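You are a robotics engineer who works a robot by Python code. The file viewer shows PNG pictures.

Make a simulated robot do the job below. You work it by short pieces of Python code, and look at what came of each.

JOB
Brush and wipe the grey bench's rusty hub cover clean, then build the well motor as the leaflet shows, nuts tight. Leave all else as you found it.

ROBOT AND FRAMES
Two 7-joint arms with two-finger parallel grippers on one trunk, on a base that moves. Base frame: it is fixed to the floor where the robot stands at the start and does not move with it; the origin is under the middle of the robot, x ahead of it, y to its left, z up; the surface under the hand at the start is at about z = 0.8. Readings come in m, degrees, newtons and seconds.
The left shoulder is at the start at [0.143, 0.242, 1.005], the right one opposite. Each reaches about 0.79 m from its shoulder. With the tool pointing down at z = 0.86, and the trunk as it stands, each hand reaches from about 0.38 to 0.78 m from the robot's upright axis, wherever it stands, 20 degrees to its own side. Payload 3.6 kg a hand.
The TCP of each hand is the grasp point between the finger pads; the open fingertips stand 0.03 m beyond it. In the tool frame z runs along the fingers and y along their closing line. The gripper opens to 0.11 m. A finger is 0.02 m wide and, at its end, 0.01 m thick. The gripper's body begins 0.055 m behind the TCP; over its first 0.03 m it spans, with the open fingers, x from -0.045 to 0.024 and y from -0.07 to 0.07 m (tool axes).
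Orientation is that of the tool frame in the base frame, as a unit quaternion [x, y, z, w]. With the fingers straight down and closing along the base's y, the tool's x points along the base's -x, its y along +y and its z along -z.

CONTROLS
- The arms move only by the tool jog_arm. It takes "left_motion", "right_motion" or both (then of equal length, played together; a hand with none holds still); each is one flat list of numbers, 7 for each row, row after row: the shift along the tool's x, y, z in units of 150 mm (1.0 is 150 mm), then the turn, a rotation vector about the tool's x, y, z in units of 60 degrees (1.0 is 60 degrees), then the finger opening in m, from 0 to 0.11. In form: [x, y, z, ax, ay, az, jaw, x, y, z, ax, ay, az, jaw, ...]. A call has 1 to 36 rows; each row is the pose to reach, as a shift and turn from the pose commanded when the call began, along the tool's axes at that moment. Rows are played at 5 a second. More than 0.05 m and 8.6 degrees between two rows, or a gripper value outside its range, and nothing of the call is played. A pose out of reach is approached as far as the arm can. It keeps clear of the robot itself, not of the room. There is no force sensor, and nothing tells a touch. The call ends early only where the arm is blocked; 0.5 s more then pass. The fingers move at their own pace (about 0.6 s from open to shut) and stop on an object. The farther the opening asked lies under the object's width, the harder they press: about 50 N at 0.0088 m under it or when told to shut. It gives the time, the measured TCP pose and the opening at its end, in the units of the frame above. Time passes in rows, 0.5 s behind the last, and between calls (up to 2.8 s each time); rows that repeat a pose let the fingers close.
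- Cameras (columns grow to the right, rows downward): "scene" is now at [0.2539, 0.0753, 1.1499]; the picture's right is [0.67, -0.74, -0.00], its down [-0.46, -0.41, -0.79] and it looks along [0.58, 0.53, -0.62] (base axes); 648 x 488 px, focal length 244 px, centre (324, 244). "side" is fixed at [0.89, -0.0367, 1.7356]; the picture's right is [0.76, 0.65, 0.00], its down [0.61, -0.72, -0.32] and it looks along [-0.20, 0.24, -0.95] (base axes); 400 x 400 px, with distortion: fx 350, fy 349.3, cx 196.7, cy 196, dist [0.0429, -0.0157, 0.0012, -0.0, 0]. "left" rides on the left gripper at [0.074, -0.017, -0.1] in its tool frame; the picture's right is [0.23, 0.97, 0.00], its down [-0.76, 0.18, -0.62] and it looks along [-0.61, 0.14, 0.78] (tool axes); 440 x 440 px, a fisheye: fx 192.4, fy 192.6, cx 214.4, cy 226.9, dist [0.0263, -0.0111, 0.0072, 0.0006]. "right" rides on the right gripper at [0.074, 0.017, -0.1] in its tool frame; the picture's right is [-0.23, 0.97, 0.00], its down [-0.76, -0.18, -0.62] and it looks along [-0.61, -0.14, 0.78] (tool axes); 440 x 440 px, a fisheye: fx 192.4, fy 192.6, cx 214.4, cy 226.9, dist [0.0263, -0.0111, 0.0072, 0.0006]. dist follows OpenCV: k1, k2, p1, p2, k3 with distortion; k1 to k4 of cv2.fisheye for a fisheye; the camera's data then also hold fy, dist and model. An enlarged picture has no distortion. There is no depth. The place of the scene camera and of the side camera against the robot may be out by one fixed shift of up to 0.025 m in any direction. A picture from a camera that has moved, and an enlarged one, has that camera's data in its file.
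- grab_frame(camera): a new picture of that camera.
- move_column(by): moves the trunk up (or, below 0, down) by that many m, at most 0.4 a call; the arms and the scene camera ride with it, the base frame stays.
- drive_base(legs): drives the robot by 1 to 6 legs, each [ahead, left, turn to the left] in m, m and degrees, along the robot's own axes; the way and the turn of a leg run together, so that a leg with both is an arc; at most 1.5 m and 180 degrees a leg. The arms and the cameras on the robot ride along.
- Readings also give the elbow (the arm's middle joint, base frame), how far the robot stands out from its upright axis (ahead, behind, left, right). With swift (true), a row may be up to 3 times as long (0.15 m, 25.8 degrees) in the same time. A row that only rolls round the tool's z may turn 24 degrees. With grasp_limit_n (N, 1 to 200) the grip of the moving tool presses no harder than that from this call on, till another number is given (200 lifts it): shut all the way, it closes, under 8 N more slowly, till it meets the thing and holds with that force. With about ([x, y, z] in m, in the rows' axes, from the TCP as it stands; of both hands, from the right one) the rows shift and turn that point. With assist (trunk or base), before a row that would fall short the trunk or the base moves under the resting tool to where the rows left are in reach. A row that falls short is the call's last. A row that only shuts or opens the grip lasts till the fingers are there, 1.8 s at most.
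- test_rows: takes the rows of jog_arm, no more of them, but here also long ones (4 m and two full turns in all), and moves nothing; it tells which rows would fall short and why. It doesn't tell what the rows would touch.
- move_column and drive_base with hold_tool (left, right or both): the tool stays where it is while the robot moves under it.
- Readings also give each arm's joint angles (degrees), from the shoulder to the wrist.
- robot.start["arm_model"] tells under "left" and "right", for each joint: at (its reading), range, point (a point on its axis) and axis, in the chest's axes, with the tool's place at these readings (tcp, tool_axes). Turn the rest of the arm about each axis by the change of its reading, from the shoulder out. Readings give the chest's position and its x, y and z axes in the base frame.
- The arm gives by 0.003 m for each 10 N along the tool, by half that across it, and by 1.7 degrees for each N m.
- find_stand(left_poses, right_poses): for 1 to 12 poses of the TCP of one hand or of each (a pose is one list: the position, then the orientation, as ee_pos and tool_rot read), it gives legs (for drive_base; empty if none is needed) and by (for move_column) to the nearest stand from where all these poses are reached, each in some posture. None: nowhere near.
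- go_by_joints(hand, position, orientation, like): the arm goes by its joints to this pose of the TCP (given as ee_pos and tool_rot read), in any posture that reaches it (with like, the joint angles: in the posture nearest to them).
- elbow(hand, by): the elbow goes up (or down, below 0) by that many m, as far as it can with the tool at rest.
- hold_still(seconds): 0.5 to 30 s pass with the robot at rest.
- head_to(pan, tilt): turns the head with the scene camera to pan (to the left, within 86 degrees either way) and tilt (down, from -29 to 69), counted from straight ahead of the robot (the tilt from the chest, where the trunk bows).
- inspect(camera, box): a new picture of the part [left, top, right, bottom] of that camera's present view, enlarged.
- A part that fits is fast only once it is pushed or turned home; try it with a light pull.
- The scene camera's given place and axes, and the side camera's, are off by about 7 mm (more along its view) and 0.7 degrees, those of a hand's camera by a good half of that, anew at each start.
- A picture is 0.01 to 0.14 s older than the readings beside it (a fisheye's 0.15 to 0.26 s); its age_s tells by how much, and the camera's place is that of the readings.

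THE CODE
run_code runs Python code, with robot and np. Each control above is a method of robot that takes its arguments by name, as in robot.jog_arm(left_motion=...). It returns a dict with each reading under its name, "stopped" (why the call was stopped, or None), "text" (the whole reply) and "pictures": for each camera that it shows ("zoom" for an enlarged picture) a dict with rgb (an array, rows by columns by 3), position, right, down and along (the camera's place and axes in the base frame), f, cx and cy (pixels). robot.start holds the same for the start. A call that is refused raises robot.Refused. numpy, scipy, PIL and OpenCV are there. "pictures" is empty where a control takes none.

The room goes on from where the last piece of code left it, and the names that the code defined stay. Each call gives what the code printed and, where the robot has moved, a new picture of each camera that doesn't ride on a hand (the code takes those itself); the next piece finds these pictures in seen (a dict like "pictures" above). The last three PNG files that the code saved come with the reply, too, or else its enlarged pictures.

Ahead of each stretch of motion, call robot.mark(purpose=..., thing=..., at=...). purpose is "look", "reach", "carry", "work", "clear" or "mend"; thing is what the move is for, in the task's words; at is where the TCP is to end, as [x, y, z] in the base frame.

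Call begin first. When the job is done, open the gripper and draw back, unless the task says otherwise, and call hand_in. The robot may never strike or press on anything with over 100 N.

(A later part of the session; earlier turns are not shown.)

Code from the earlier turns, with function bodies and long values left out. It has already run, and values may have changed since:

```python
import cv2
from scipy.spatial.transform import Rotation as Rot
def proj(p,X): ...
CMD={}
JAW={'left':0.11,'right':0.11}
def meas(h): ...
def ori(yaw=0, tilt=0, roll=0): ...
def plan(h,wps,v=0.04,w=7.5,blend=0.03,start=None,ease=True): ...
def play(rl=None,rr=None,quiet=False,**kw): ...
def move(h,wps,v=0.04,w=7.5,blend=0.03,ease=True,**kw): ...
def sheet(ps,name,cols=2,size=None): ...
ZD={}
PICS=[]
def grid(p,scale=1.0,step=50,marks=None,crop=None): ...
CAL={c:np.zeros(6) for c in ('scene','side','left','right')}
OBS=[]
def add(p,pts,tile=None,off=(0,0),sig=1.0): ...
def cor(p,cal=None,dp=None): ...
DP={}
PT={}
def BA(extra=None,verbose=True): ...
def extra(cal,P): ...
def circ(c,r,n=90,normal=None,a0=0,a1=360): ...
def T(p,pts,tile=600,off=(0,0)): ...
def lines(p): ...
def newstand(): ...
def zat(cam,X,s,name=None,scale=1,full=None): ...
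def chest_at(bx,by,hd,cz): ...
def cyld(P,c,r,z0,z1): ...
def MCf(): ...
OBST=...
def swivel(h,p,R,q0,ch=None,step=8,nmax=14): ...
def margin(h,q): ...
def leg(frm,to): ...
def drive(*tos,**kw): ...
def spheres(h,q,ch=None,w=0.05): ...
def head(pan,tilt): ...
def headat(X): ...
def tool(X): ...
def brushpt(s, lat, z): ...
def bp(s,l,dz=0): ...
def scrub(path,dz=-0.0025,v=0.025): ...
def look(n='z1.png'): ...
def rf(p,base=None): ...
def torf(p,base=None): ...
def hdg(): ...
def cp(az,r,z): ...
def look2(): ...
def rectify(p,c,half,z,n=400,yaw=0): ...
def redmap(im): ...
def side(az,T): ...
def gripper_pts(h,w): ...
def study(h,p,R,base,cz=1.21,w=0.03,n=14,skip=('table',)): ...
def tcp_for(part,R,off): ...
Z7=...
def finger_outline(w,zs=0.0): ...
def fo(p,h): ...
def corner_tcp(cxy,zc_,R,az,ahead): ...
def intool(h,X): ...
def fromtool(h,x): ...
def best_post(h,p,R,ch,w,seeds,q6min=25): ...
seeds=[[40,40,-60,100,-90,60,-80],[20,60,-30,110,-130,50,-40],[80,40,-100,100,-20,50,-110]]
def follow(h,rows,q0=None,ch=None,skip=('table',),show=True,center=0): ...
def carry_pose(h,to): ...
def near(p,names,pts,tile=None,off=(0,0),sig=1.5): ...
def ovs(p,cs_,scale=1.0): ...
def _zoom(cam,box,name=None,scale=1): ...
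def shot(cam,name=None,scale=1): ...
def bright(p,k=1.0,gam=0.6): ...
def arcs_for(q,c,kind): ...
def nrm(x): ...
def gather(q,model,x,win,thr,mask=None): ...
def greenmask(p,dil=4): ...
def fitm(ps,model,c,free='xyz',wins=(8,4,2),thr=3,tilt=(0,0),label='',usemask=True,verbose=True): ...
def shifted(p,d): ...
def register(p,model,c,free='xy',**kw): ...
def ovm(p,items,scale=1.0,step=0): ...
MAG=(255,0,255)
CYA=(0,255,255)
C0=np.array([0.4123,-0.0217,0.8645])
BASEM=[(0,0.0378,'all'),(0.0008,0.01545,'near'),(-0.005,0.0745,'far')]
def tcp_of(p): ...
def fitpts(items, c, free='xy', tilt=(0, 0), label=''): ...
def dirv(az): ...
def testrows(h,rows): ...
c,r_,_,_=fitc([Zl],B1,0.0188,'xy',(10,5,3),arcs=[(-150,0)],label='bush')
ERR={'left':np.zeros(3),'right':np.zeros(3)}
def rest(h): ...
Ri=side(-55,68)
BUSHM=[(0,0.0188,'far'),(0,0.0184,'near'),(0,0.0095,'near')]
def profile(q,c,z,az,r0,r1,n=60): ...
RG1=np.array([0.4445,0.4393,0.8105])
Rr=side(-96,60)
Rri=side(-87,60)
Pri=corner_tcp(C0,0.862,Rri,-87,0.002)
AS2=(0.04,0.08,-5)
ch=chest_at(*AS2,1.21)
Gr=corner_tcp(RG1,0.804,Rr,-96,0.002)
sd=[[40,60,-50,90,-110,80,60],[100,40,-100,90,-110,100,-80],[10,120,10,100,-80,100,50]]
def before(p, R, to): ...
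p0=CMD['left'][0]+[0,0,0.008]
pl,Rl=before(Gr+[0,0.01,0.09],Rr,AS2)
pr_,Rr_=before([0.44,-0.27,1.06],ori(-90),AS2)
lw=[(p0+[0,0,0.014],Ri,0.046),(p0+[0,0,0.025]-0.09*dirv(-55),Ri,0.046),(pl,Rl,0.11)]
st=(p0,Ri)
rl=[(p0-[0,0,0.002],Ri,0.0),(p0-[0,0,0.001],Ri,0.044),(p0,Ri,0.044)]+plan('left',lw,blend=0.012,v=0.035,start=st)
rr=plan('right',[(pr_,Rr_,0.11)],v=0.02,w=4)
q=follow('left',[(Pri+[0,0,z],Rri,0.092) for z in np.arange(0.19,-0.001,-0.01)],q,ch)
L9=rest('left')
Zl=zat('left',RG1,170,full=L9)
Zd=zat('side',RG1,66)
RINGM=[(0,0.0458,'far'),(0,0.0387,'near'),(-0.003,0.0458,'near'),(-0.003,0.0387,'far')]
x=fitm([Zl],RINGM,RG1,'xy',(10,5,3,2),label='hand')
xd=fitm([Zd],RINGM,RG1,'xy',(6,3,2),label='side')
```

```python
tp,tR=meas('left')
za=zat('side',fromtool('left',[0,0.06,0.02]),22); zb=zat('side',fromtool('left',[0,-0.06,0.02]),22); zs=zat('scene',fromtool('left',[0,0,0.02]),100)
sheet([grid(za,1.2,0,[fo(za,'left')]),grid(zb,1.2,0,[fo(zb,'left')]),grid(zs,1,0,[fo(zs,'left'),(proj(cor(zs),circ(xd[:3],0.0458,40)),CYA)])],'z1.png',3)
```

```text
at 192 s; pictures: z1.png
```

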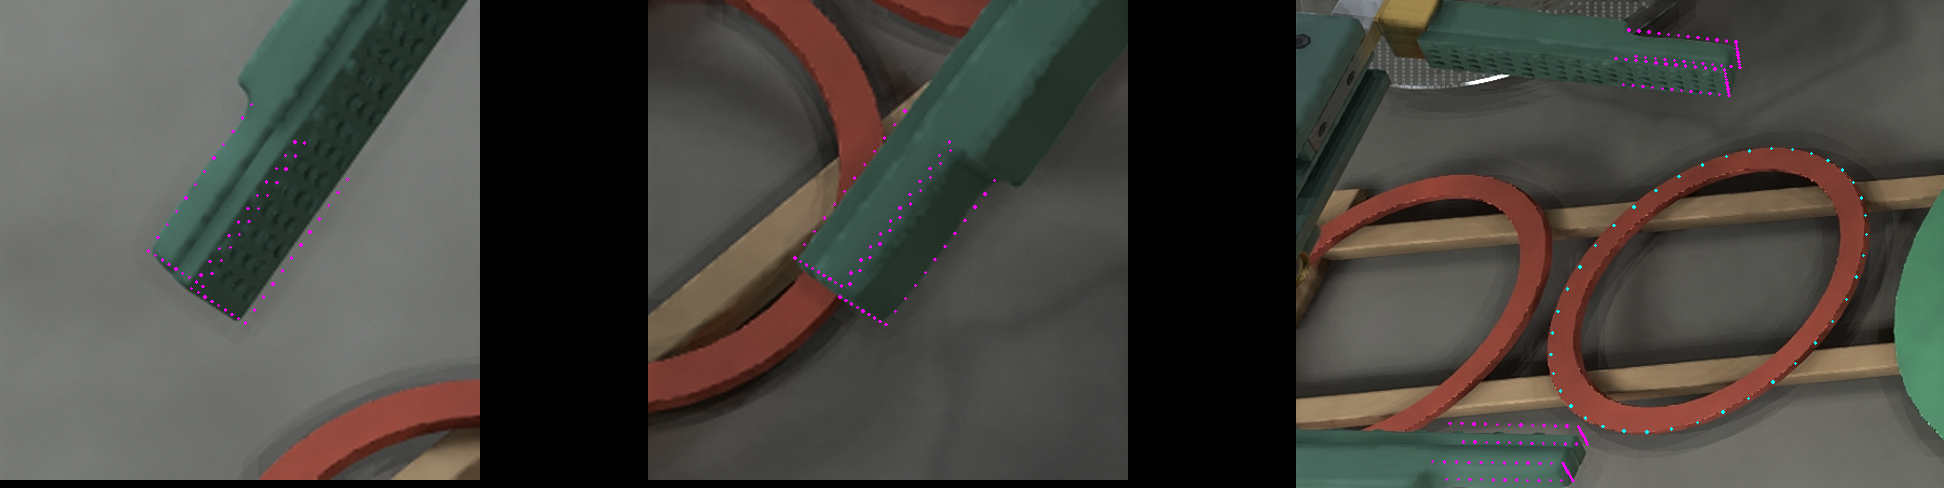

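```python
def pseudo(p,name,X,sig=1.0):
    u,v=proj(p if p.get('raw') else cor(p),X)[0]; OBS.append((p,name,u,v,sig))
xs=fitm([zs],RINGM,RG1,'xy',(6,3,2),label='scene')
pseudo(Zl,'r1',x[:3],0.5); pseudo(Zd,'r1',xd[:3],0.5); pseudo(zs,'r1',xs[:3],0.7)
add(Zl,dict(g1=(320,63),g0=(567,123)),792,sig=0.7)
zb2=zat('left',PT['b2'],50,full=L9); zr=zat('left',[0.412,-0.02,0.95],70,full=L9)
f1=zat('left',fromtool('left',[0,0.055,0.025]),50,full=L9); f2=zat('left',fromtool('left',[0,-0.055,0.025]),50,full=L9)
allp=np.array(list(PT.values()))
sheet([grid(zb2,1.36,0,[proj(cor(zb2),allp)]),grid(zr,1.36,0,[proj(cor(zr),allp)]),grid(f1,1.36,0,[fo(f1,'left')]),grid(f2,1.36,0,[fo(f2,'left')])],'z1.png',2)
print([(p['id'],p['stand'],round(p['f'])) for p in PICS if p['cam']=='left' and p['stand']>36 and not p.get('model')])
```

```text
scene c [0.4439 0.4412 0.8105]  n [[53, 52, 49, 51]] med 0.27 inl 0.98
[(166, 38, 1010), (167, 38, 564), (169, 39, 896), (175, 40, 504), (180, 40, 1017), (195, 42, 1021), (206, 44, 1112), (212, 45, 1110), (218, 48, 430), (227, 48, 778), (228, 48, 103), (229, 48, 1502), (230, 48, 1405)]
at 192 s; pictures: z1.png
```

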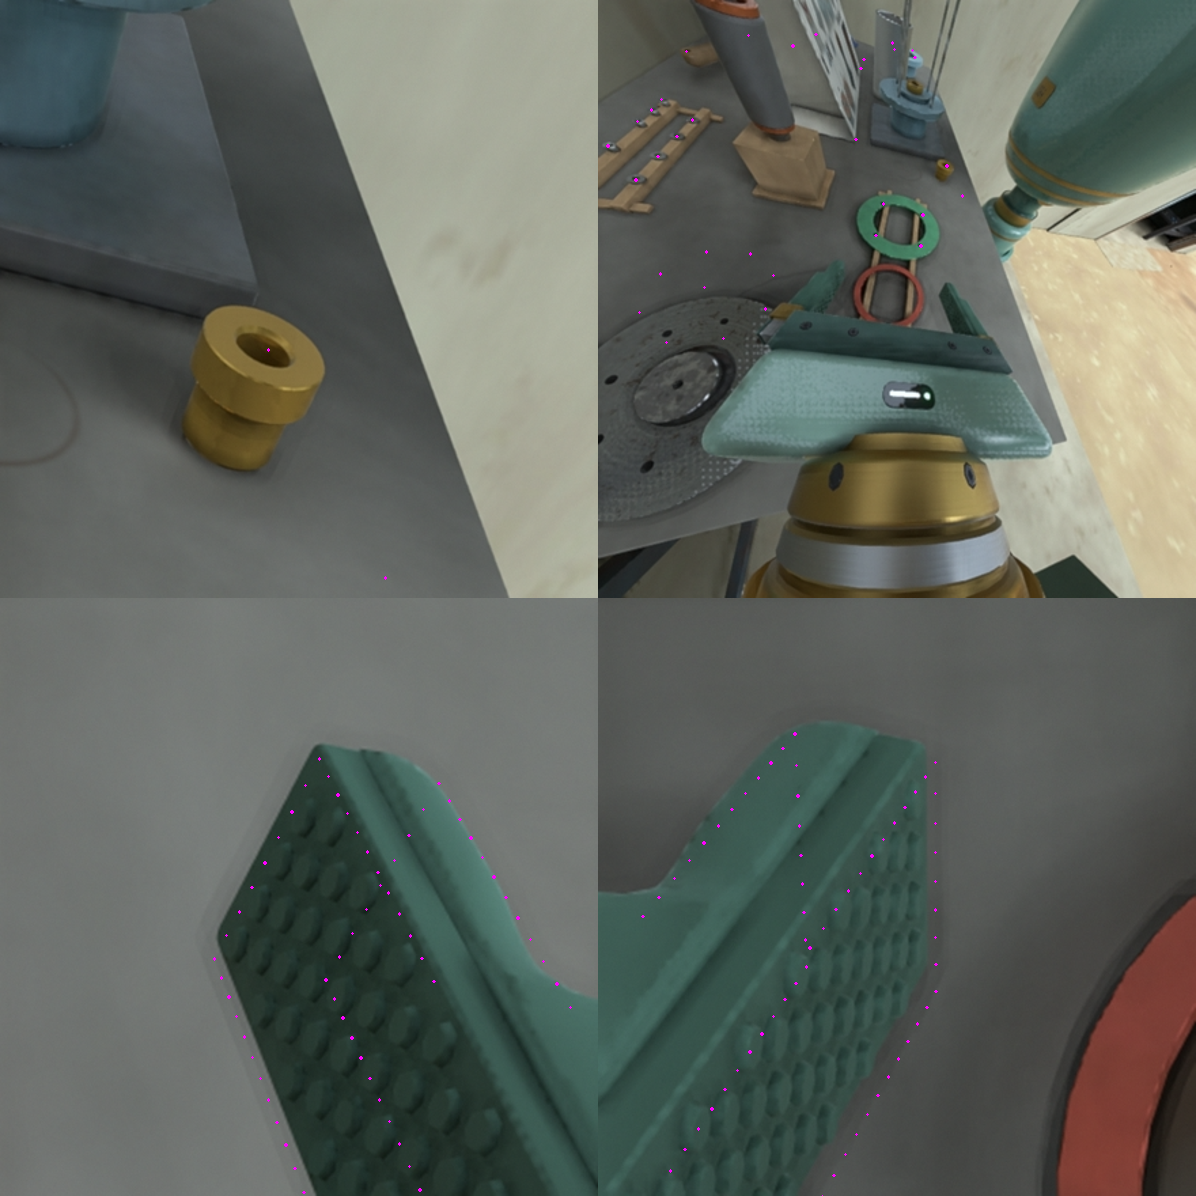

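```python
rz=[p for p in PICS if p['cam']=='right' and p['stand']==29 and not p.get('model')]; print([(p['id'],round(p['f'])) for p in rz])
ra,rb_=rz[1],rz[2]
FING=[(f1,T(f1,[(318,745)],598,(0,598))[0],(1,1),0.1101),(f1,T(f1,[(217,938)],598,(0,598))[0],(-1,1),0.1101),(f2,T(f2,[(924,745)],598,(598,598))[0],(1,-1),0.1101),(f2,T(f2,[(927,970)],598,(598,598))[0],(-1,-1),0.1101),
      (ra,T(ra,[(382,172)],616)[0],(1,-1),0.0501),(ra,T(ra,[(473,405)],616)[0],(-1,-1),0.0501),(rb_,T(rb_,[(762,181)],616,(616,0))[0],(1,1),0.0501)]
_extra=extra
def fingres(cal):
    r=[]
    for p,uv,(sx,sy),w in FING:
        q=cor(p,cal,np.zeros(6)); P,R=tcp_of(p); X=P+R.apply([sx*0.0098,sy*(w/2+0.0007),0.0297]); r+=list((proj(q,X)[0]-uv)/p['f']*0.14/0.0003)
    return r
def extra(cal,P): return _extra(cal,P)+fingres(cal)
add(zb2,dict(b2=(264,347)),598,sig=2)
pseudo(PICS[166],'b1',c,1.0)
BA(extra); print(np.round(fingres(CAL),1)); print('MC',MCf(),PT['r1'])
x=fitm([Zl],RINGM,x[:3],'xy',(10,5,3,2),label='hand'); xd=fitm([Zd],RINGM,RG1,'xy',(6,3,2),label='side')
for p_,nm in((ZD['base'],'side'),): print(register(p_,BASEM,C0,label=nm))
```

```text
[(125, 1101)]
Traceback (most recent call last):
  File "code99", line 3, in <module>
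    ra,rb_=rz[1],rz[2]
           ~~^^^
IndexError: list index out of range
at 192 s; pictures: none, as the robot has not moved
```

```python
i0=Z7['id']; rz=[p for p in PICS[i0:i0+6] if p['cam']=='right' and not p.get('model')]; print([(p['id'],p['stand'],round(p['f'])) for p in rz])
ra,rb_=rz[1],rz[2]
FING=[(f1,T(f1,[(318,745)],598,(0,598))[0],(1,1),0.1101),(f1,T(f1,[(217,938)],598,(0,598))[0],(-1,1),0.1101),(f2,T(f2,[(924,745)],598,(598,598))[0],(1,-1),0.1101),(f2,T(f2,[(927,970)],598,(598,598))[0],(-1,-1),0.1101),
      (ra,T(ra,[(382,172)],616)[0],(1,-1),0.0501),(ra,T(ra,[(473,405)],616)[0],(-1,-1),0.0501),(rb_,T(rb_,[(762,181)],616,(616,0))[0],(1,1),0.0501)]
_extra=extra
def fingres(cal):
    r=[]
    for p,uv,(sx,sy),w in FING:
        q=cor(p,cal,np.zeros(6)); P,R=tcp_of(p); X=P+R.apply([sx*0.0098,sy*(w/2+0.0007),0.0297]); r+=list((proj(q,X)[0]-uv)/p['f']*0.14/0.0003)
    return r
def extra(cal,P): return _extra(cal,P)+fingres(cal)
print(np.round(fingres(CAL),1))
add(zb2,dict(b2=(264,347)),598,sig=2)
pseudo(PICS[166],'b1',c,1.0)
BA(extra); print(np.round(fingres(CAL),1)); print('MC',MCf(),PT['r1'])
x=fitm([Zl],RINGM,x[:3],'xy',(10,5,3,2),label='hand'); xd=fitm([Zd],RINGM,RG1,'xy',(6,3,2),label='side')
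print(register(ZD['base'],BASEM,C0,label='side'), DP[('left',Zl['stand'])])
```

```text
[(117, 27, 1098), (120, 27, 1587), (121, 27, 1519)]
[ 2.1  4.4  1.5  5.1 -0.1  4.7 -0.5  4.5  1.1 -1.7  1.6  0.6  0.5 -1. ]
rms 0.4773763196406743 n 173
scene [ 0.6  6.4 -6.2] [0.73 0.26 0.05] sd [0.9 1.8 1.1] [0.09 0.07 0.08]
side [ 1.2 -0.5 -1.6] [ 0.05 -0.27  0.59] sd [2.1 1.9 2. ] [0.09 0.12 0.06]
left [ 0.8 -0.8 -7.2] [-0.13  0.15  0.3 ] sd [0.3 0.3 0.4] [0.09 0.09 0.07]
right [-1.8  0.2  3.2] [-0.06 -0.11  0.  ] sd [0.4 0.4 0.6] [0.13 0.11 0.11]
shift [12.2 -6.2 -6.8]
  worst b2 right 0 1.7
  worst sNL scene 0 1.4
  worst seal left 5 1.4
  worst sFL scene 0 1.3
  worst b2 scene 0 1.1
[ 0.5 -0.2  0.1  0.6 -0.1  0.2 -0.5  0.2  0.1 -1.   0.7  1.1 -0.7 -0.2]
MC [ 0.4126 -0.0218  1.0303] [0.4449 0.4399 0.8128]
hand c [0.4446 0.4388 0.8105]  n [[53, 53, 33, 47]] med 0.23 inl 0.83
side c [0.4438 0.4411 0.8105]  n [[53, 44, 36, 51]] med 0.14 inl 0.90
side c [ 0.4122 -0.0214  0.8645]  n [[112, 53, 49]] med 0.17 inl 0.93
[ 0.0001 -0.0003  0.    ] [ 0.     -0.      0.0002 -0.0003 -0.      0.    ]
at 192 s; pictures: none, as the robot has not moved
```

```python
RG1=np.array([0.4447,0.4394,0.8115])
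G=corner_tcp(RG1,0.8056,Rr,-96,0.0022)-ERR['left']*0.7
rows=plan('left',[(G+[0,0,0.004],Rr,0.105)],v=0.018,ease=False)+[(G,Rr,0.102),(G,Rr,0.0),(G,Rr,0.0),(G,Rr,0.0)]
play(rl=rows,grasp_limit_n=25)
OFFR=Rr.inv().apply(RG1-ERR['left']*0.7-G); OFFR[1]=0; print(OFFR)
Pri=tcp_for([C0[0],C0[1],0.866],Rri,OFFR)
robot.mark(purpose='carry',thing='red ring',at=list(Pri))
wps=[(G+[0,0,0.05],Rr),(G+[-0.005,-0.06,0.14],Rr),(Pri+[0,0.14,0.2],Rri),(Pri+[0,0,0.2],Rri),(Pri+[0,0,0.182],Rri)]
rows=plan('left',wps,blend=0.04); follow('left',[(p,R,0.092) for p,R,j in rows])
if testrows('left',rows+[(Pri,Rri,0)]): play(rl=rows); newstand()
```

```text
left t=194.7 pos [0.446  0.4568 0.8287] err mm [-0.9 -1.5 -1. ] rot err [-0.06  0.13  0.22] w 0.0909 q [23.9, 63.5, -39.9, 64.5, -77.5, 100.2, -150.0]
[-0.006   0.      0.0248]
end q [  58.   29.  -59.  127. -132.   66.  -17.] min margin 9 max err 0.0000 {'studs': (0.029, 0.149), 'cover': (0.045, 0.111)}
left every row is in reach
left t=198.6 pos [ 0.4119 -0.0019  1.0667] err mm [0.6 1.3 1.1] rot err [-0.21  0.16  0.37] w 0.0909 q [57.3, 28.9, -58.3, 127.4, -133.3, 66.6, -16.7]
at 199 s; pictures: scene, side
```

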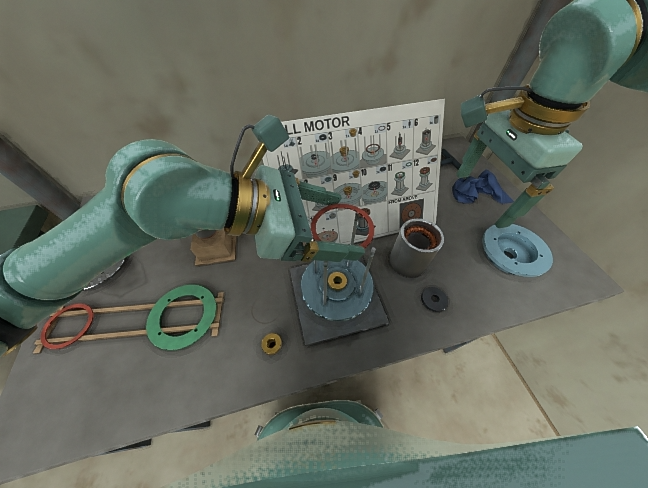

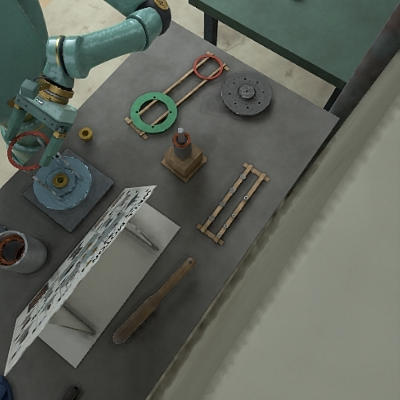

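```python
L9=rest('left'); g=fromtool('left',OFFR); Zl=zat('left',g,190,full=L9); Zs=zat('scene',g,120); Zd=zat('side',g,66)
x=fitm([Zl],RINGM,g,'xyz',(10,5,3,2),label='hand'); x2=fitm([Zl],RINGM,x[:3],'xyzab',(3,2),label='hand'); print(intool('left',x[:3]))
xs=fitm([Zs,Zd],RINGM,x[:3],'xyzab',(8,5,3,2),label='side+head')
st=np.array([PT[k] for k in('sFL','sFR','sNL','sNR')])
def wst(p,im_scale,items):
    q=p if p.get('raw') else cor(p); im=ovm(p,items,im_scale); 
    for u,v in proj(q,st): cv2.circle(im,(int((u+.5)*im_scale),int((v+.5)*im_scale)),2,(255,0,0),-1)
    return im
sheet([wst(Zl,1.4,[(RINGM,x2,CYA)]),wst(Zs,0.95,[(RINGM,xs,CYA)]),wst(Zd,1.5,[(RINGM,xs,CYA)])],'z1.png',3)
```

```text
left at rest [ 0.4114 -0.0029  1.0668] err mm [0.  0.3 1.2] rot [-0.18  0.17  0.34]
hand c [ 0.4127 -0.0212  1.05  ]  n [[48, 53, 31, 52]] med 0.23 inl 0.92
hand c [ 0.4126 -0.0211  1.0502] tilt deg [-0.66 -0.1 ] n [[47, 53, 31, 53]] med 0.13 inl 0.93
[-0.0055 -0.0003  0.0243]
side+head c [ 0.4121 -0.02    1.0499] tilt deg [-0.93  0.31] n [[45, 23, 13, 53], [19, 24, 23, 7]] med 0.24 inl 0.86
at 199 s; pictures: z1.png
```

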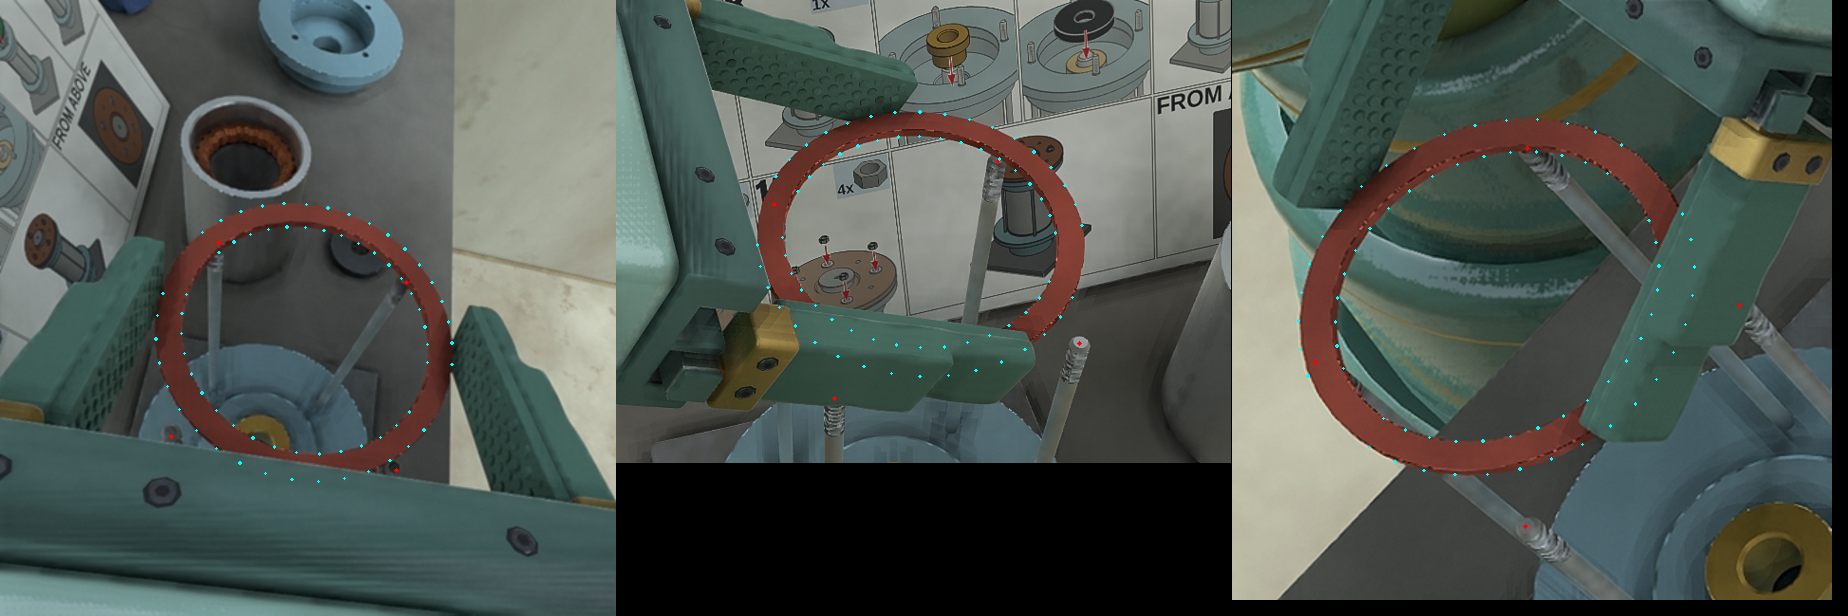

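```python
p0=CMD['left'][0]+[0,-0.001,0]
rows=[(p0+[0,0,z],Rri,0.0) for z in(-0.004,-0.012,-0.022,-0.036)]
rows+=plan('left',[(p0+[0,0,0.876-1.05],Rri)],v=0.022,start=rows[-1][:2],ease=False)
play(rl=rows); newstand()
```

```text
left t=201.2 pos [ 0.4121 -0.0027  0.8913] err mm [ 0.8  1.5 -0.3] rot err [-0.21  0.16  0.37] w 0.0909 q [39.7, 29.7, -66.7, 111.1, -130.6, 44.5, -33.7]
at 201 s; pictures: scene, side
```

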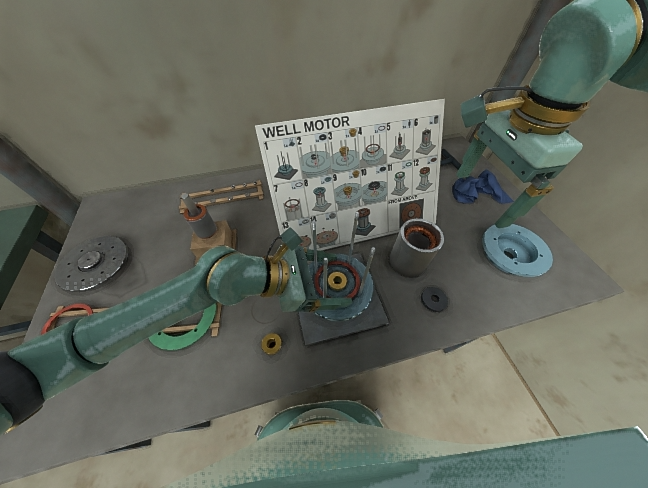

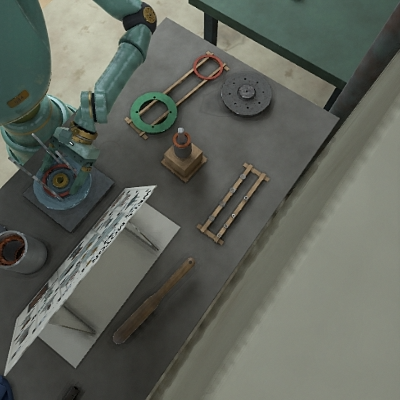

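```python
L9=rest('left'); g=fromtool('left',[-0.0055,0,0.0243]); Zl=zat('left',g,190,full=L9); Zs=zat('scene',g,90); Zd=zat('side',g,66)
BT=np.array([C0[0]+0.0004,C0[1]+0.0004,0.8749])
dl=register(Zl,BUSHM,BT,label='hand'); ds=register(Zs,BUSHM,BT,label='head'); dd=register(Zd,BUSHM,BT,label='side')
A,B,C=shifted(Zl,dl),shifted(Zd,dd),shifted(Zs,ds)
for pp in([A],[B,C],[A,B,C]): x=fitm(pp,RINGM,g+dl,'xyzab',(6,4,2),label='ring')
print((x[:3]-BT)*1000)
it=[(RINGM,x,CYA),(BUSHM,BT,MAG)]
sheet([ovm(A,it,1.4),ovm(C,it,0.95),ovm(B,it,1.5)],'z1.png',3)
```

```text
left at rest [ 0.4121 -0.0026  0.892 ] err mm [0.8 1.6 0.4] rot [0.   0.23 0.32]
hand c [ 0.4129 -0.0207  0.8749]  n [[53, 37, 26]] med 0.21 inl 0.84
head c [ 0.414  -0.0218  0.8749]  n [[50, 51, 27]] med 0.55 inl 0.90
side c [ 0.4127 -0.0216  0.8749]  n [[34, 47, 26]] med 0.64 inl 0.62
ring c [ 0.413  -0.0214  0.8752] tilt deg [-0.99 -0.15] n [[48, 53, 28, 53]] med 0.13 inl 0.92
ring c [ 0.4127 -0.021   0.8751] tilt deg [-0.95 -0.14] n [[42, 31, 26, 50], [45, 38, 28, 50]] med 0.23 inl 0.94
ring c [ 0.4127 -0.021   0.8752] tilt deg [-0.97  0.01] n [[47, 53, 27, 52], [41, 31, 27, 50], [46, 39, 28, 48]] med 0.36 inl 0.88
[0.0415 0.2523 0.3077]
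at 201 s; pictures: z1.png
```

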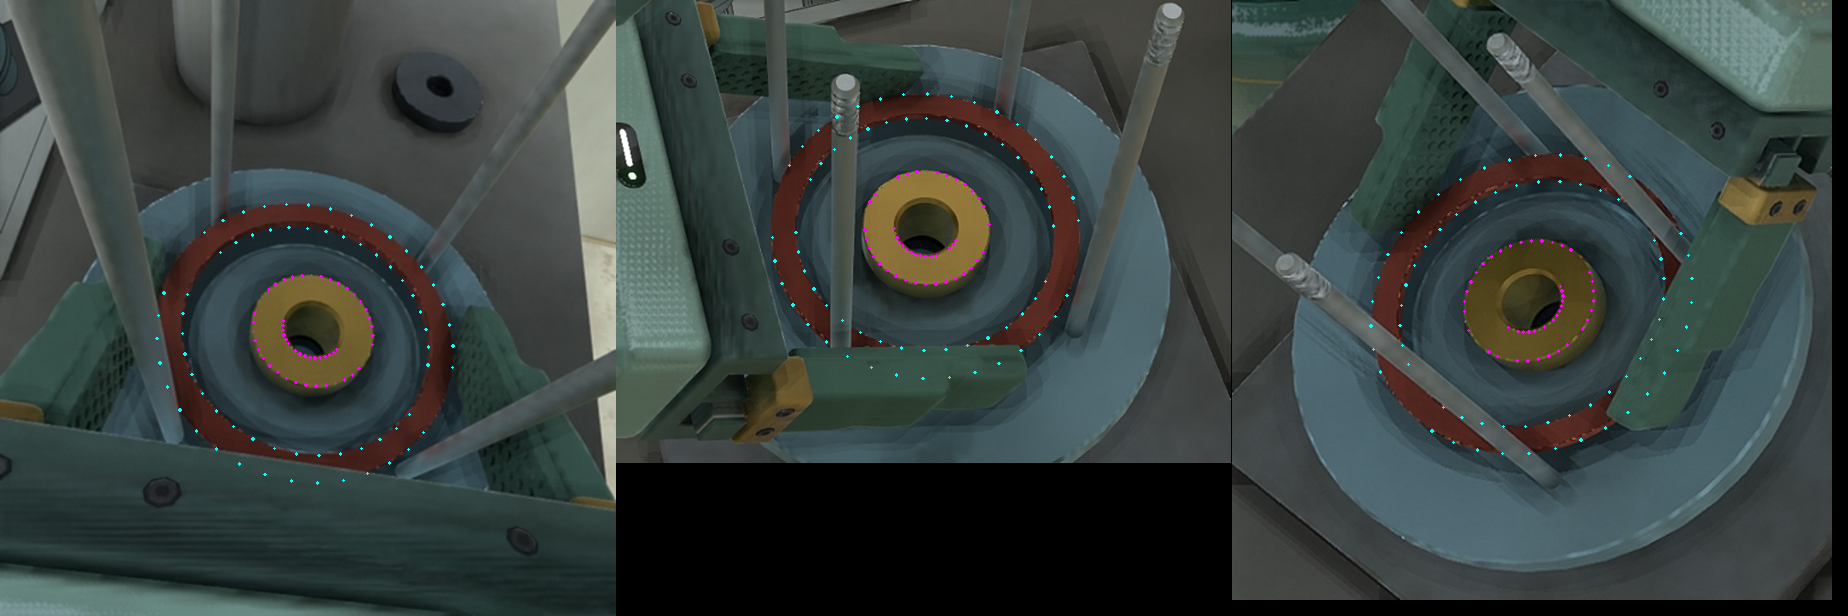

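```python
p0=CMD['left'][0]+[-0.0004,-0.0005,0]
play(rl=[(p0+[0,0,z],Rri,0.0) for z in(-0.002,-0.005,-0.0075,-0.0092)])
robot.mark(purpose='clear',thing='red ring',at=[0.42,0.12,0.95])
p1=CMD['left'][0]
play(rl=[(p1,Rri,0.101)]*3); newstand()
```

```text
left t=202.1 pos [ 0.4115 -0.0051  0.8859] err mm [ 0.6 -0.4  3.5] rot err [-0.38 -0.03  0.38] w 0.0909 q [39.1, 29.4, -66.9, 110.0, -129.9, 43.1, -34.8]
left t=203.1 pos [ 0.4111 -0.0053  0.8859] err mm [ 0.2 -0.6  3.5] rot err [-0.38 -0.03  0.38] w 0.101 q [39.0, 29.4, -66.9, 110.0, -130.0, 43.0, -34.8]
at 203 s; pictures: scene, side
```

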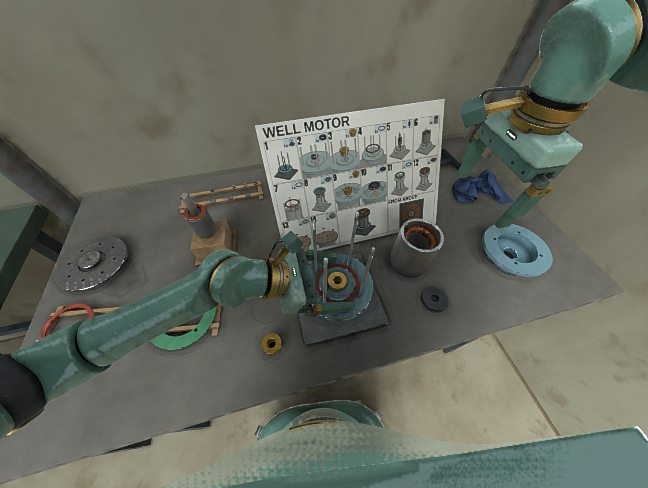

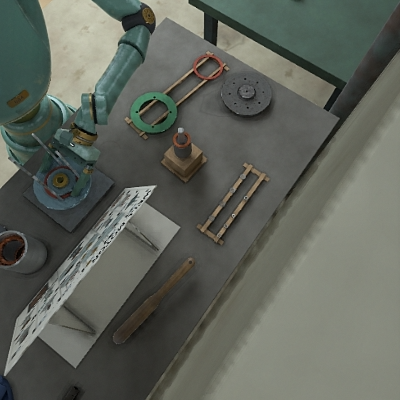

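```python
L9=rest('left'); g=np.r_[C0[:2],0.863]; Zl=zat('left',g,190,full=L9); Zs=zat('scene',g,90); Zd=zat('side',g,66)
dl=register(Zl,BUSHM,BT,label='hand'); A,B,C=shifted(Zl,dl),shifted(Zd,dd),shifted(Zs,ds)
RM2=[(0,0.0458,'far'),(0,0.0387,'near'),(-0.003,0.0458,'near')]
for pp in([A],[B,C]): x=fitm(pp,RM2,g,'xyzab',(6,4,2),label='ring')
it=[(RM2,x,CYA)]
sheet([ovm(A,it,1.4),ovm(C,it,0.95),ovm(B,it,1.5)],'z1.png',3)
RT=PT['rt'].copy(); print(RT); Rro=ori(95); p1=CMD['left'][0]
lw=[(p1+[0,0,0.012],Rri,0.101),(p1+[0,0,0.03]-0.10*dirv(-87),Rri,0.101),([0.47,0.19,1.04],side(-86,30),0.07),(RT+[0,0,0.075],Rro,0.05),(RT+[0,0,0.045],Rro,0.05)]
rl=plan('left',lw,blend=0.03,v=0.035); follow('left',rl); testrows('left',rl)
```

```text
left at rest [ 0.4117 -0.0033  0.8853] err mm [0.8 1.4 2.8] rot [-0.49  0.03  0.3 ]
hand c [ 0.4136 -0.0212  0.8749]  n [[53, 40, 32]] med 0.52 inl 0.68
ring c [ 0.4122 -0.0214  0.8639] tilt deg [-1.19  0.38] n [[53, 53, 35]] med 0.22 inl 0.84
ring c [ 0.4128 -0.0218  0.8636] tilt deg [-0.19  0.24] n [[48, 34, 26], [52, 48, 32]] med 0.29 inl 0.86
[0.602  0.2493 0.9813]
end q [  95.   38.  -87.   85. -128.  113.  -70.] min margin 18 max err 0.0000 {'rotor': (0.024, 0.143), 'studs': (0.011, 0.105), 'flange': (0.013, 0.124)}
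left every row is in reach
at 203 s; pictures: scene, side, z1.png
```

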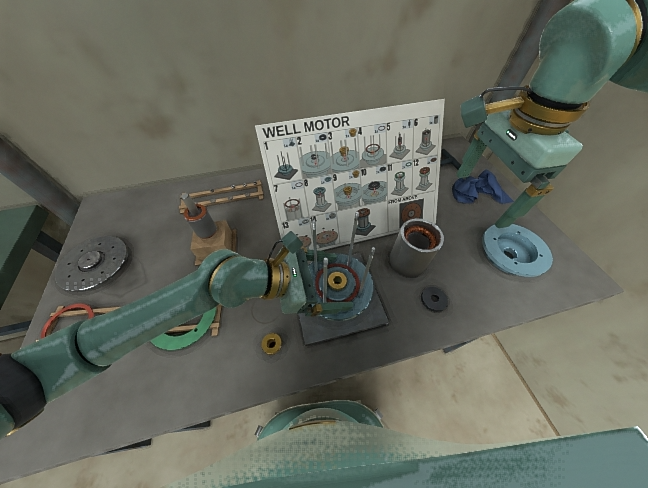

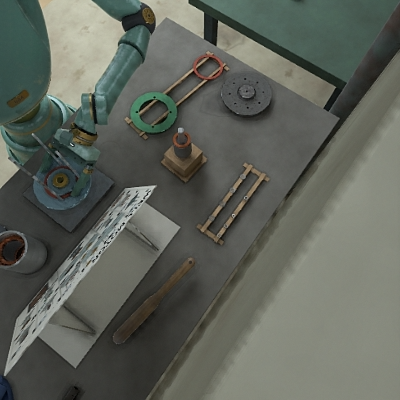

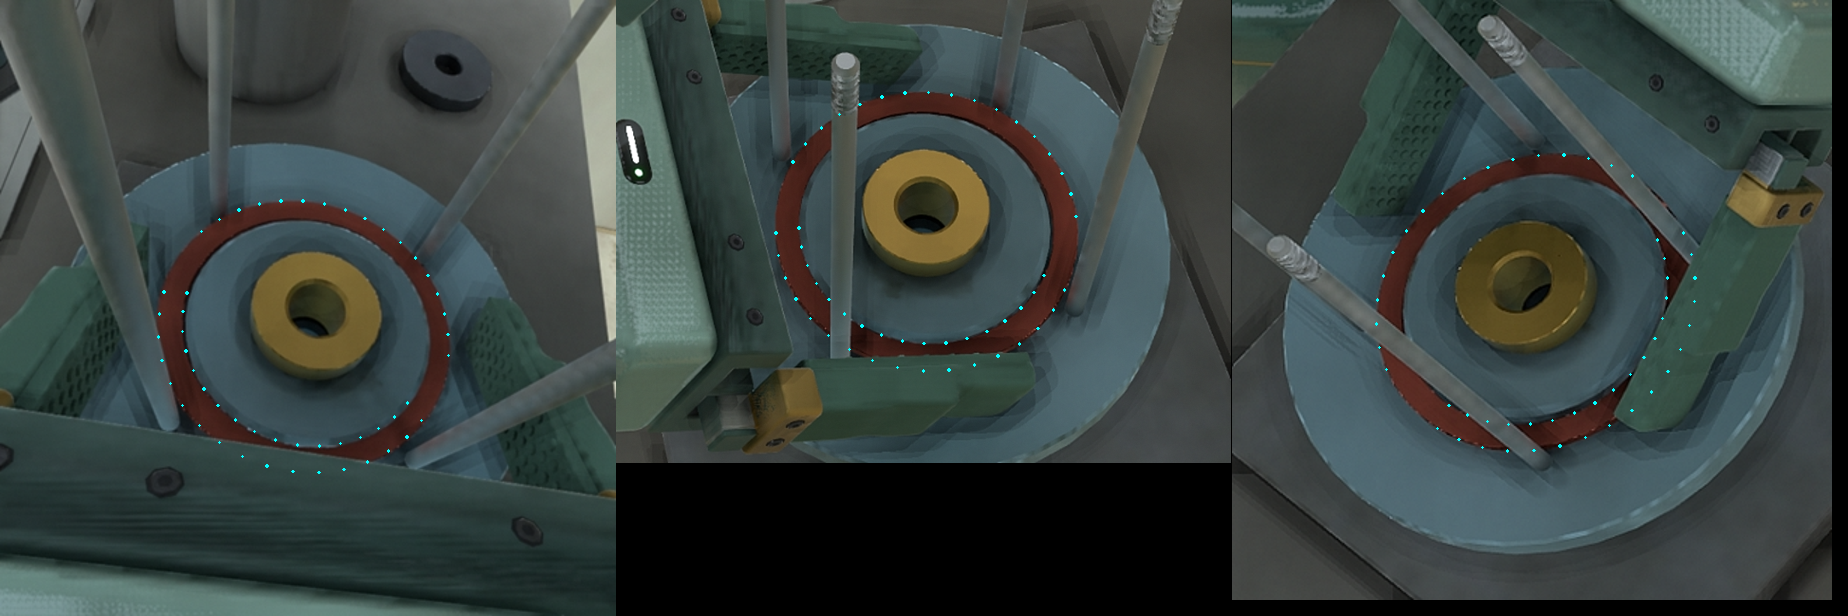

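```python
robot.mark(purpose='reach',thing='rotor',at=list(RT-[0,0,0.003]))
play(rl=rl); newstand()
```

```text
left t=206.9 pos [0.6012 0.2493 1.0274] err mm [-0.8 -0.   1.1] rot err [-0.09  0.24  0.11] w 0.0501 q [95.8, 38.1, -86.9, 85.6, -127.9, 112.6, -69.3]
at 207 s; pictures: scene, side
```

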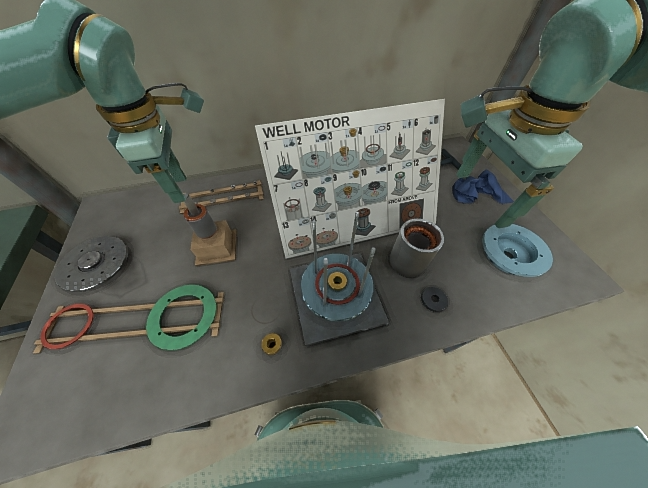

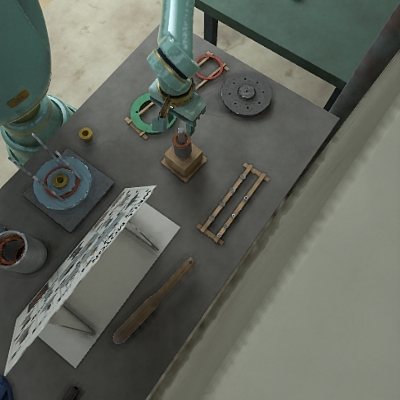

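```python
L9=rest('left'); Zl=zat('left',RT-[0,0,0.04],120,full=L9); Zs=zat('scene',RT-[0,0,0.06],100)
ROTM=[(0,0.0068,'all'),(-0.0455,0.0221,'near'),(-0.0455,0.0221,'far')]
x=fitm([Zl],ROTM,RT,'xy',(8,4,2),label='hand'); xs=fitm([Zs,ZD['rotor']],ROTM,RT,'xyzab',(8,4,2),label='head+side')
sheet([ovm(Zl,[(ROTM,x,CYA)],1.6),ovm(Zs,[(ROTM+[(-0.118,0.025,'near'),(-0.127,0.01,'near')],xs,CYA)],1.44)],'z1.png')
```

```text
left at rest [0.6034 0.2516 1.0287] err mm [1.4 2.3 2.5] rot [-0.03  0.18  0.14]
hand c [0.6039 0.2501 0.9813]  n [[87, 53, 20]] med 0.67 inl 0.59
head+side c [0.602  0.248  0.9817] tilt deg [-0.79 -1.55] n [[58, 53, 39], [109, 53, 44]] med 0.64 inl 0.72
at 207 s; pictures: z1.png
```

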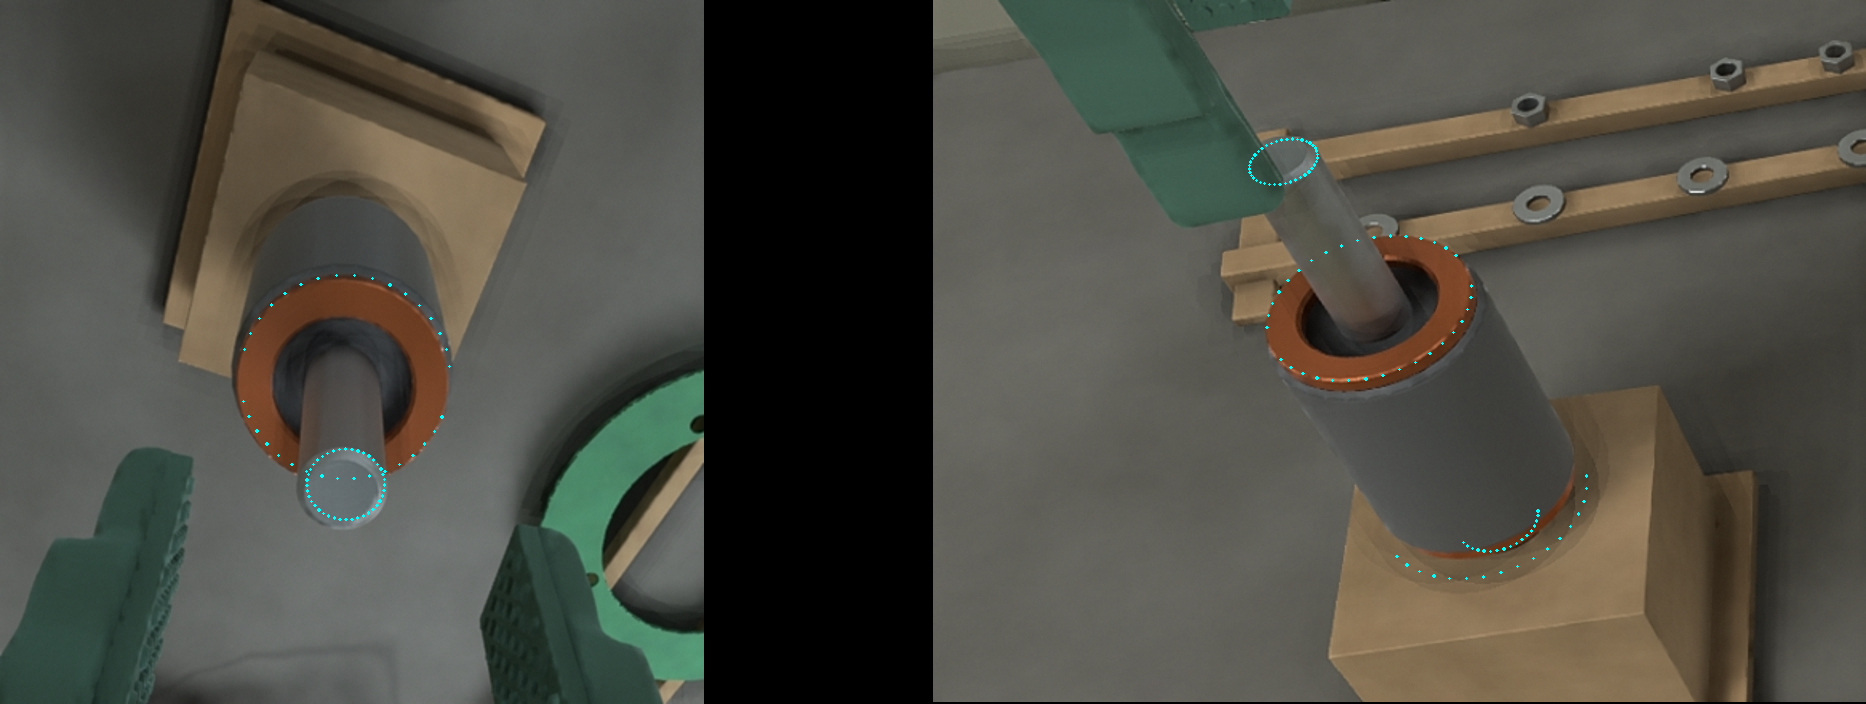

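```python
G=np.array([0.6025,0.2488,0.977])
rows=plan('left',[(G,Rro,0.036)],v=0.025)+[(G,Rro,0.0),(G,Rro,0.0)]
play(rl=rows,grasp_limit_n=200)
robot.mark(purpose='carry',thing='rotor',at=[C0[0],C0[1],1.0])
rows=[(G+[0,0,z],Rro,0.0) for z in(0.004,0.014,0.03,0.05,0.068)]+plan('left',[(G+[0,0,0.09],Rro),([0.45,0.16,1.08],ori(93)),([C0[0]-0.005,C0[1]+0.1,1.075],ori(93))],start=(G+[0,0,0.068],Rro),v=0.035)
follow('left',rows); play(rl=rows); newstand()
```

```text
left t=208.6 pos [0.6013 0.2485 0.9784] err mm [-1.2 -0.3  1.4] rot err [-0.16 -0.01  0.11] w 0.0157 q [90.1, 37.7, -87.2, 85.0, -129.2, 106.6, -66.6]
end q [  97.   19.  -79.  115. -129.  124.  -29.] min margin 27 max err 0.0000 {'leaf': (0.065, 0.154), 'rotor': (-0.006, 0.142), 'studs': (0.06, 0.195)}
left t=212.1 pos [0.4078 0.079  1.0743] err mm [ 0.5  0.7 -0.7] rot err [0.16 0.   0.08] w 0.0157 q [95.7, 18.8, -78.6, 115.4, -130.5, 125.2, -29.1]
at 212 s; pictures: scene, side
```

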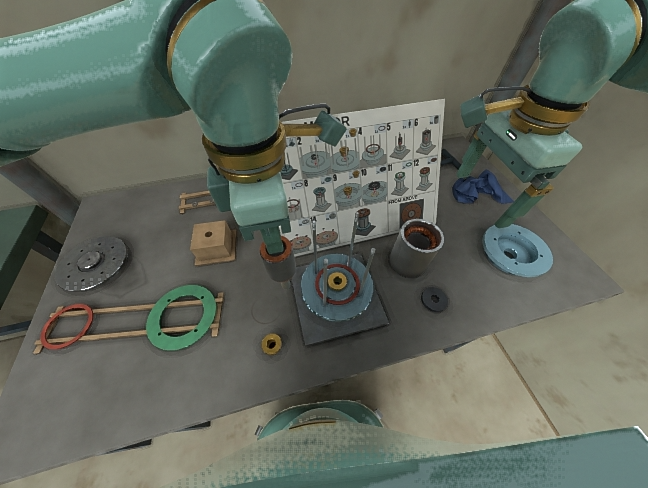

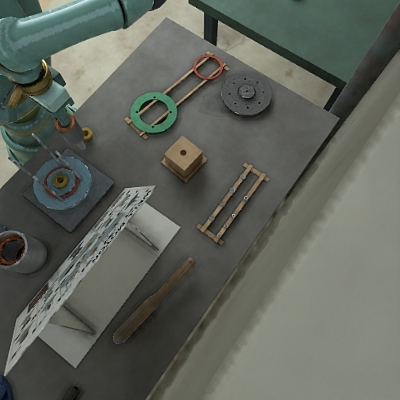

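```python
L9=rest('left'); top=fromtool('left',[0,0,-0.0035]); Zs=zat('scene',top-[0,0,0.1],130); Zd=zat('side',top-[0,0,0.11],66); Zl=zat('left',top-[0,0,0.04],130,full=L9)
m=lambda p:[proj(cor(p),[top-[0,0,z] for z in np.arange(0,0.2,0.01)])]
sheet([grid(Zs,1.2,50,m(Zs)),grid(Zd,1.46,50,m(Zd)),grid(Zl,1.2,50,m(Zl))],'z1.png',3)
```

```text
left at rest [0.4086 0.0793 1.0766] err mm [1.3 1.  1.6] rot [0.09 0.1  0.24]
at 212 s; pictures: none, as the robot has not moved
```

```python
import os
print(os.path.getmtime('z1.png'), os.path.getsize('z1.png'))
sheet([grid(Zs,1.0,50,m(Zs)),grid(Zd,1.3,50,m(Zd))],'z2.png',2)
```

```text
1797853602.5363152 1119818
at 212 s; pictures: z2.png
```

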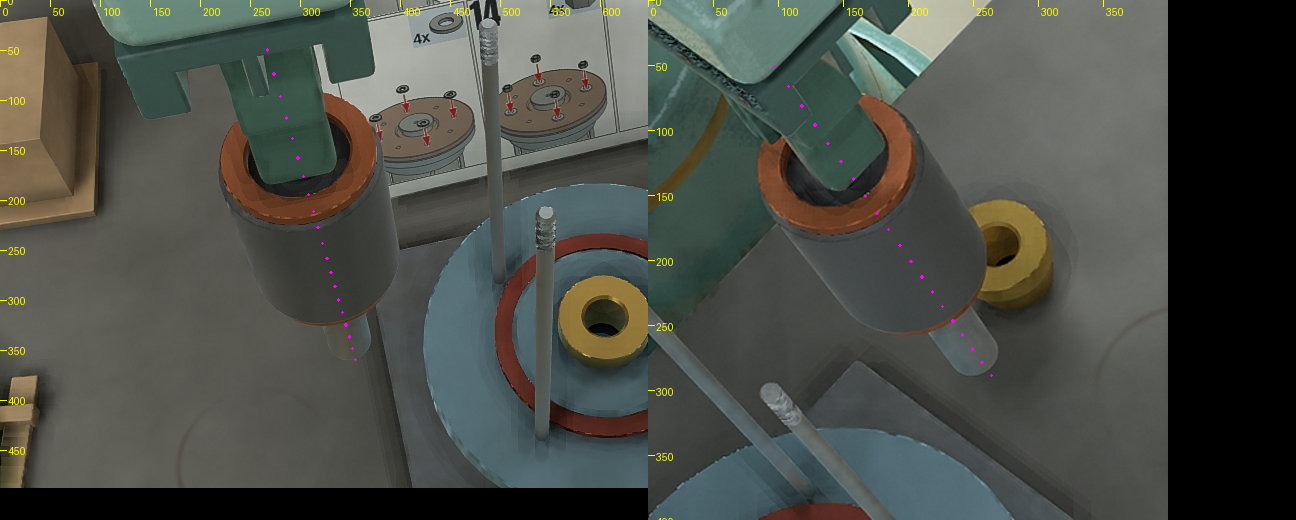

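```python
ds=register(Zs,BUSHM,BT,label='head'); C=shifted(Zs,ds); B=shifted(Zd,dd)
tip=fitpts([(C,0,0.008,[(325,340),(335,355),(350,360),(364,354),(371,338)]),(B,0,0.008,[((u-648)/1.3,v/1.3) for u,v in [(952,364),(968,375),(985,373),(996,360),(998,348)]])],top-[0,0,0.168],'xyz',label='tip')
Zs2=zat('scene',tip[:3],44); Zd2=zat('side',tip[:3],22); B2,C2=shifted(Zd2,dd),shifted(Zs2,ds)
TIPM=[(0,0.008,'near')]
tip=fitm([B2,C2],TIPM,tip[:3],'xyz',(8,5,3),thr=1,label='tip')
cu=fitm([B,C],[(0,0.0221,'all')],top-[0,0,0.0455],'xyz',(6,4,2),label='copper')
ax=(cu[:3]-tip[:3]); print('length',np.linalg.norm(ax)+0.0455,'lean deg',np.degrees(ax[:2]/ax[2]),'top',top)
sheet([ovm(bright(C2),[(TIPM,tip,MAG)],0.8),ovm(bright(B2),[(TIPM,tip,MAG)],0.98),ovm(C,[([(0,0.0221,'all')],cu,CYA)],0.8)],'z1.png',3)
```

```text
head c [ 0.4146 -0.0217  0.8749]  n [[44, 47, 34]] med 0.55 inl 0.78
tip [0.4076 0.0799 0.9052] [0. 0.] res [-3.2  0.5 -0.4 -0.6 -0.2 -0.8 -0.7 -1.1  0.6  0.8]
tip c [0.4075 0.0798 0.9052]  n [[53], [53]] med 0.58 inl 0.71
copper c [0.4094 0.0783 1.0331]  n [[66], [40]] med 0.61 inl 0.73
length 0.17343973230710974 lean deg [ 0.8545 -0.6816] top [0.4086 0.0793 1.0801]
at 212 s; pictures: z1.png
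```

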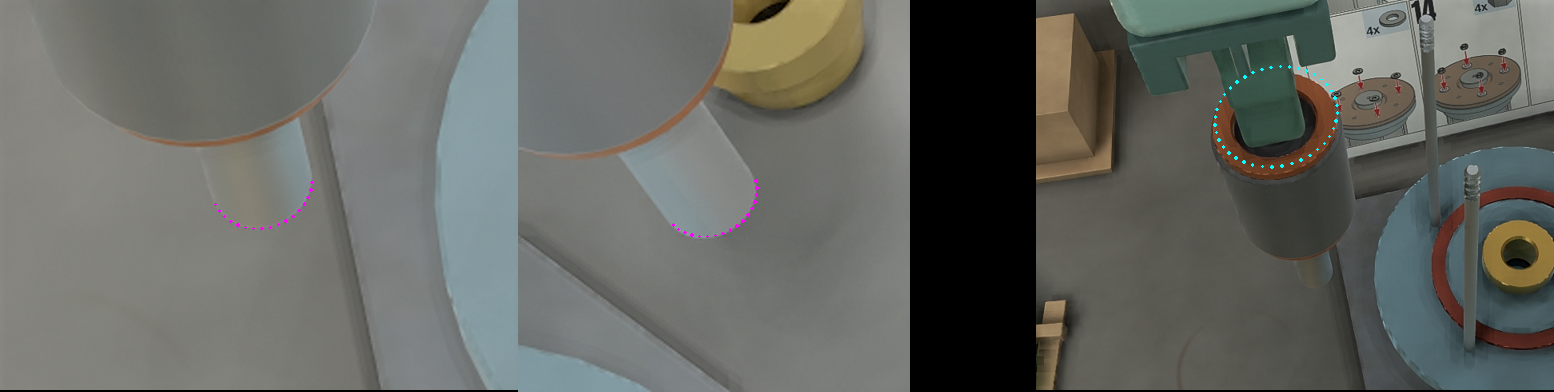

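```python
cu=fitpts([(C,0,0.0221,[(220,172),(245,210),(290,219),(340,205),(376,150),(355,108)]),(B,0,0.0221,[((u-648)/1.3,v/1.3) for u,v in [(757,170),(785,215),(835,229),(890,205),(915,150),(893,108)]])],top-[0,0,0.047],'xyz',label='copper')
ax=(cu[:3]-tip[:3]); print('lean deg',np.degrees(ax[:2]/ax[2]))
OBST['rotor']=lambda P:cyld(P,RT,0.055,0.8,0.856)
d=np.r_[BT[:2],0.8815]-tip[:3]; p0=CMD['left'][0]; print(d)
move('left',[(p0+d*[1,1,0]+[0,0,-0.008],),(p0+d,)],v=0.022,blend=0.01); newstand()
```

```text
copper [0.4076 0.0794 1.0301] [0. 0.] res [-2.6 -2.8  0.8  0.3 -1.7 -1.8 -2.5  0.  -1.2 -1.  -0.7  0. ]
lean deg [ 0.0384 -0.1979]
[ 0.0052 -0.1011 -0.0237]
left t=213.9 pos [ 0.4124 -0.0239  1.0508] err mm [-0.1 -1.1 -0.5] rot err [-0.    0.16  0.08] w 0.0157 q [95.1, 0.8, -82.9, 96.4, -132.2, 120.2, -27.6]
at 214 s; pictures: scene, side
```

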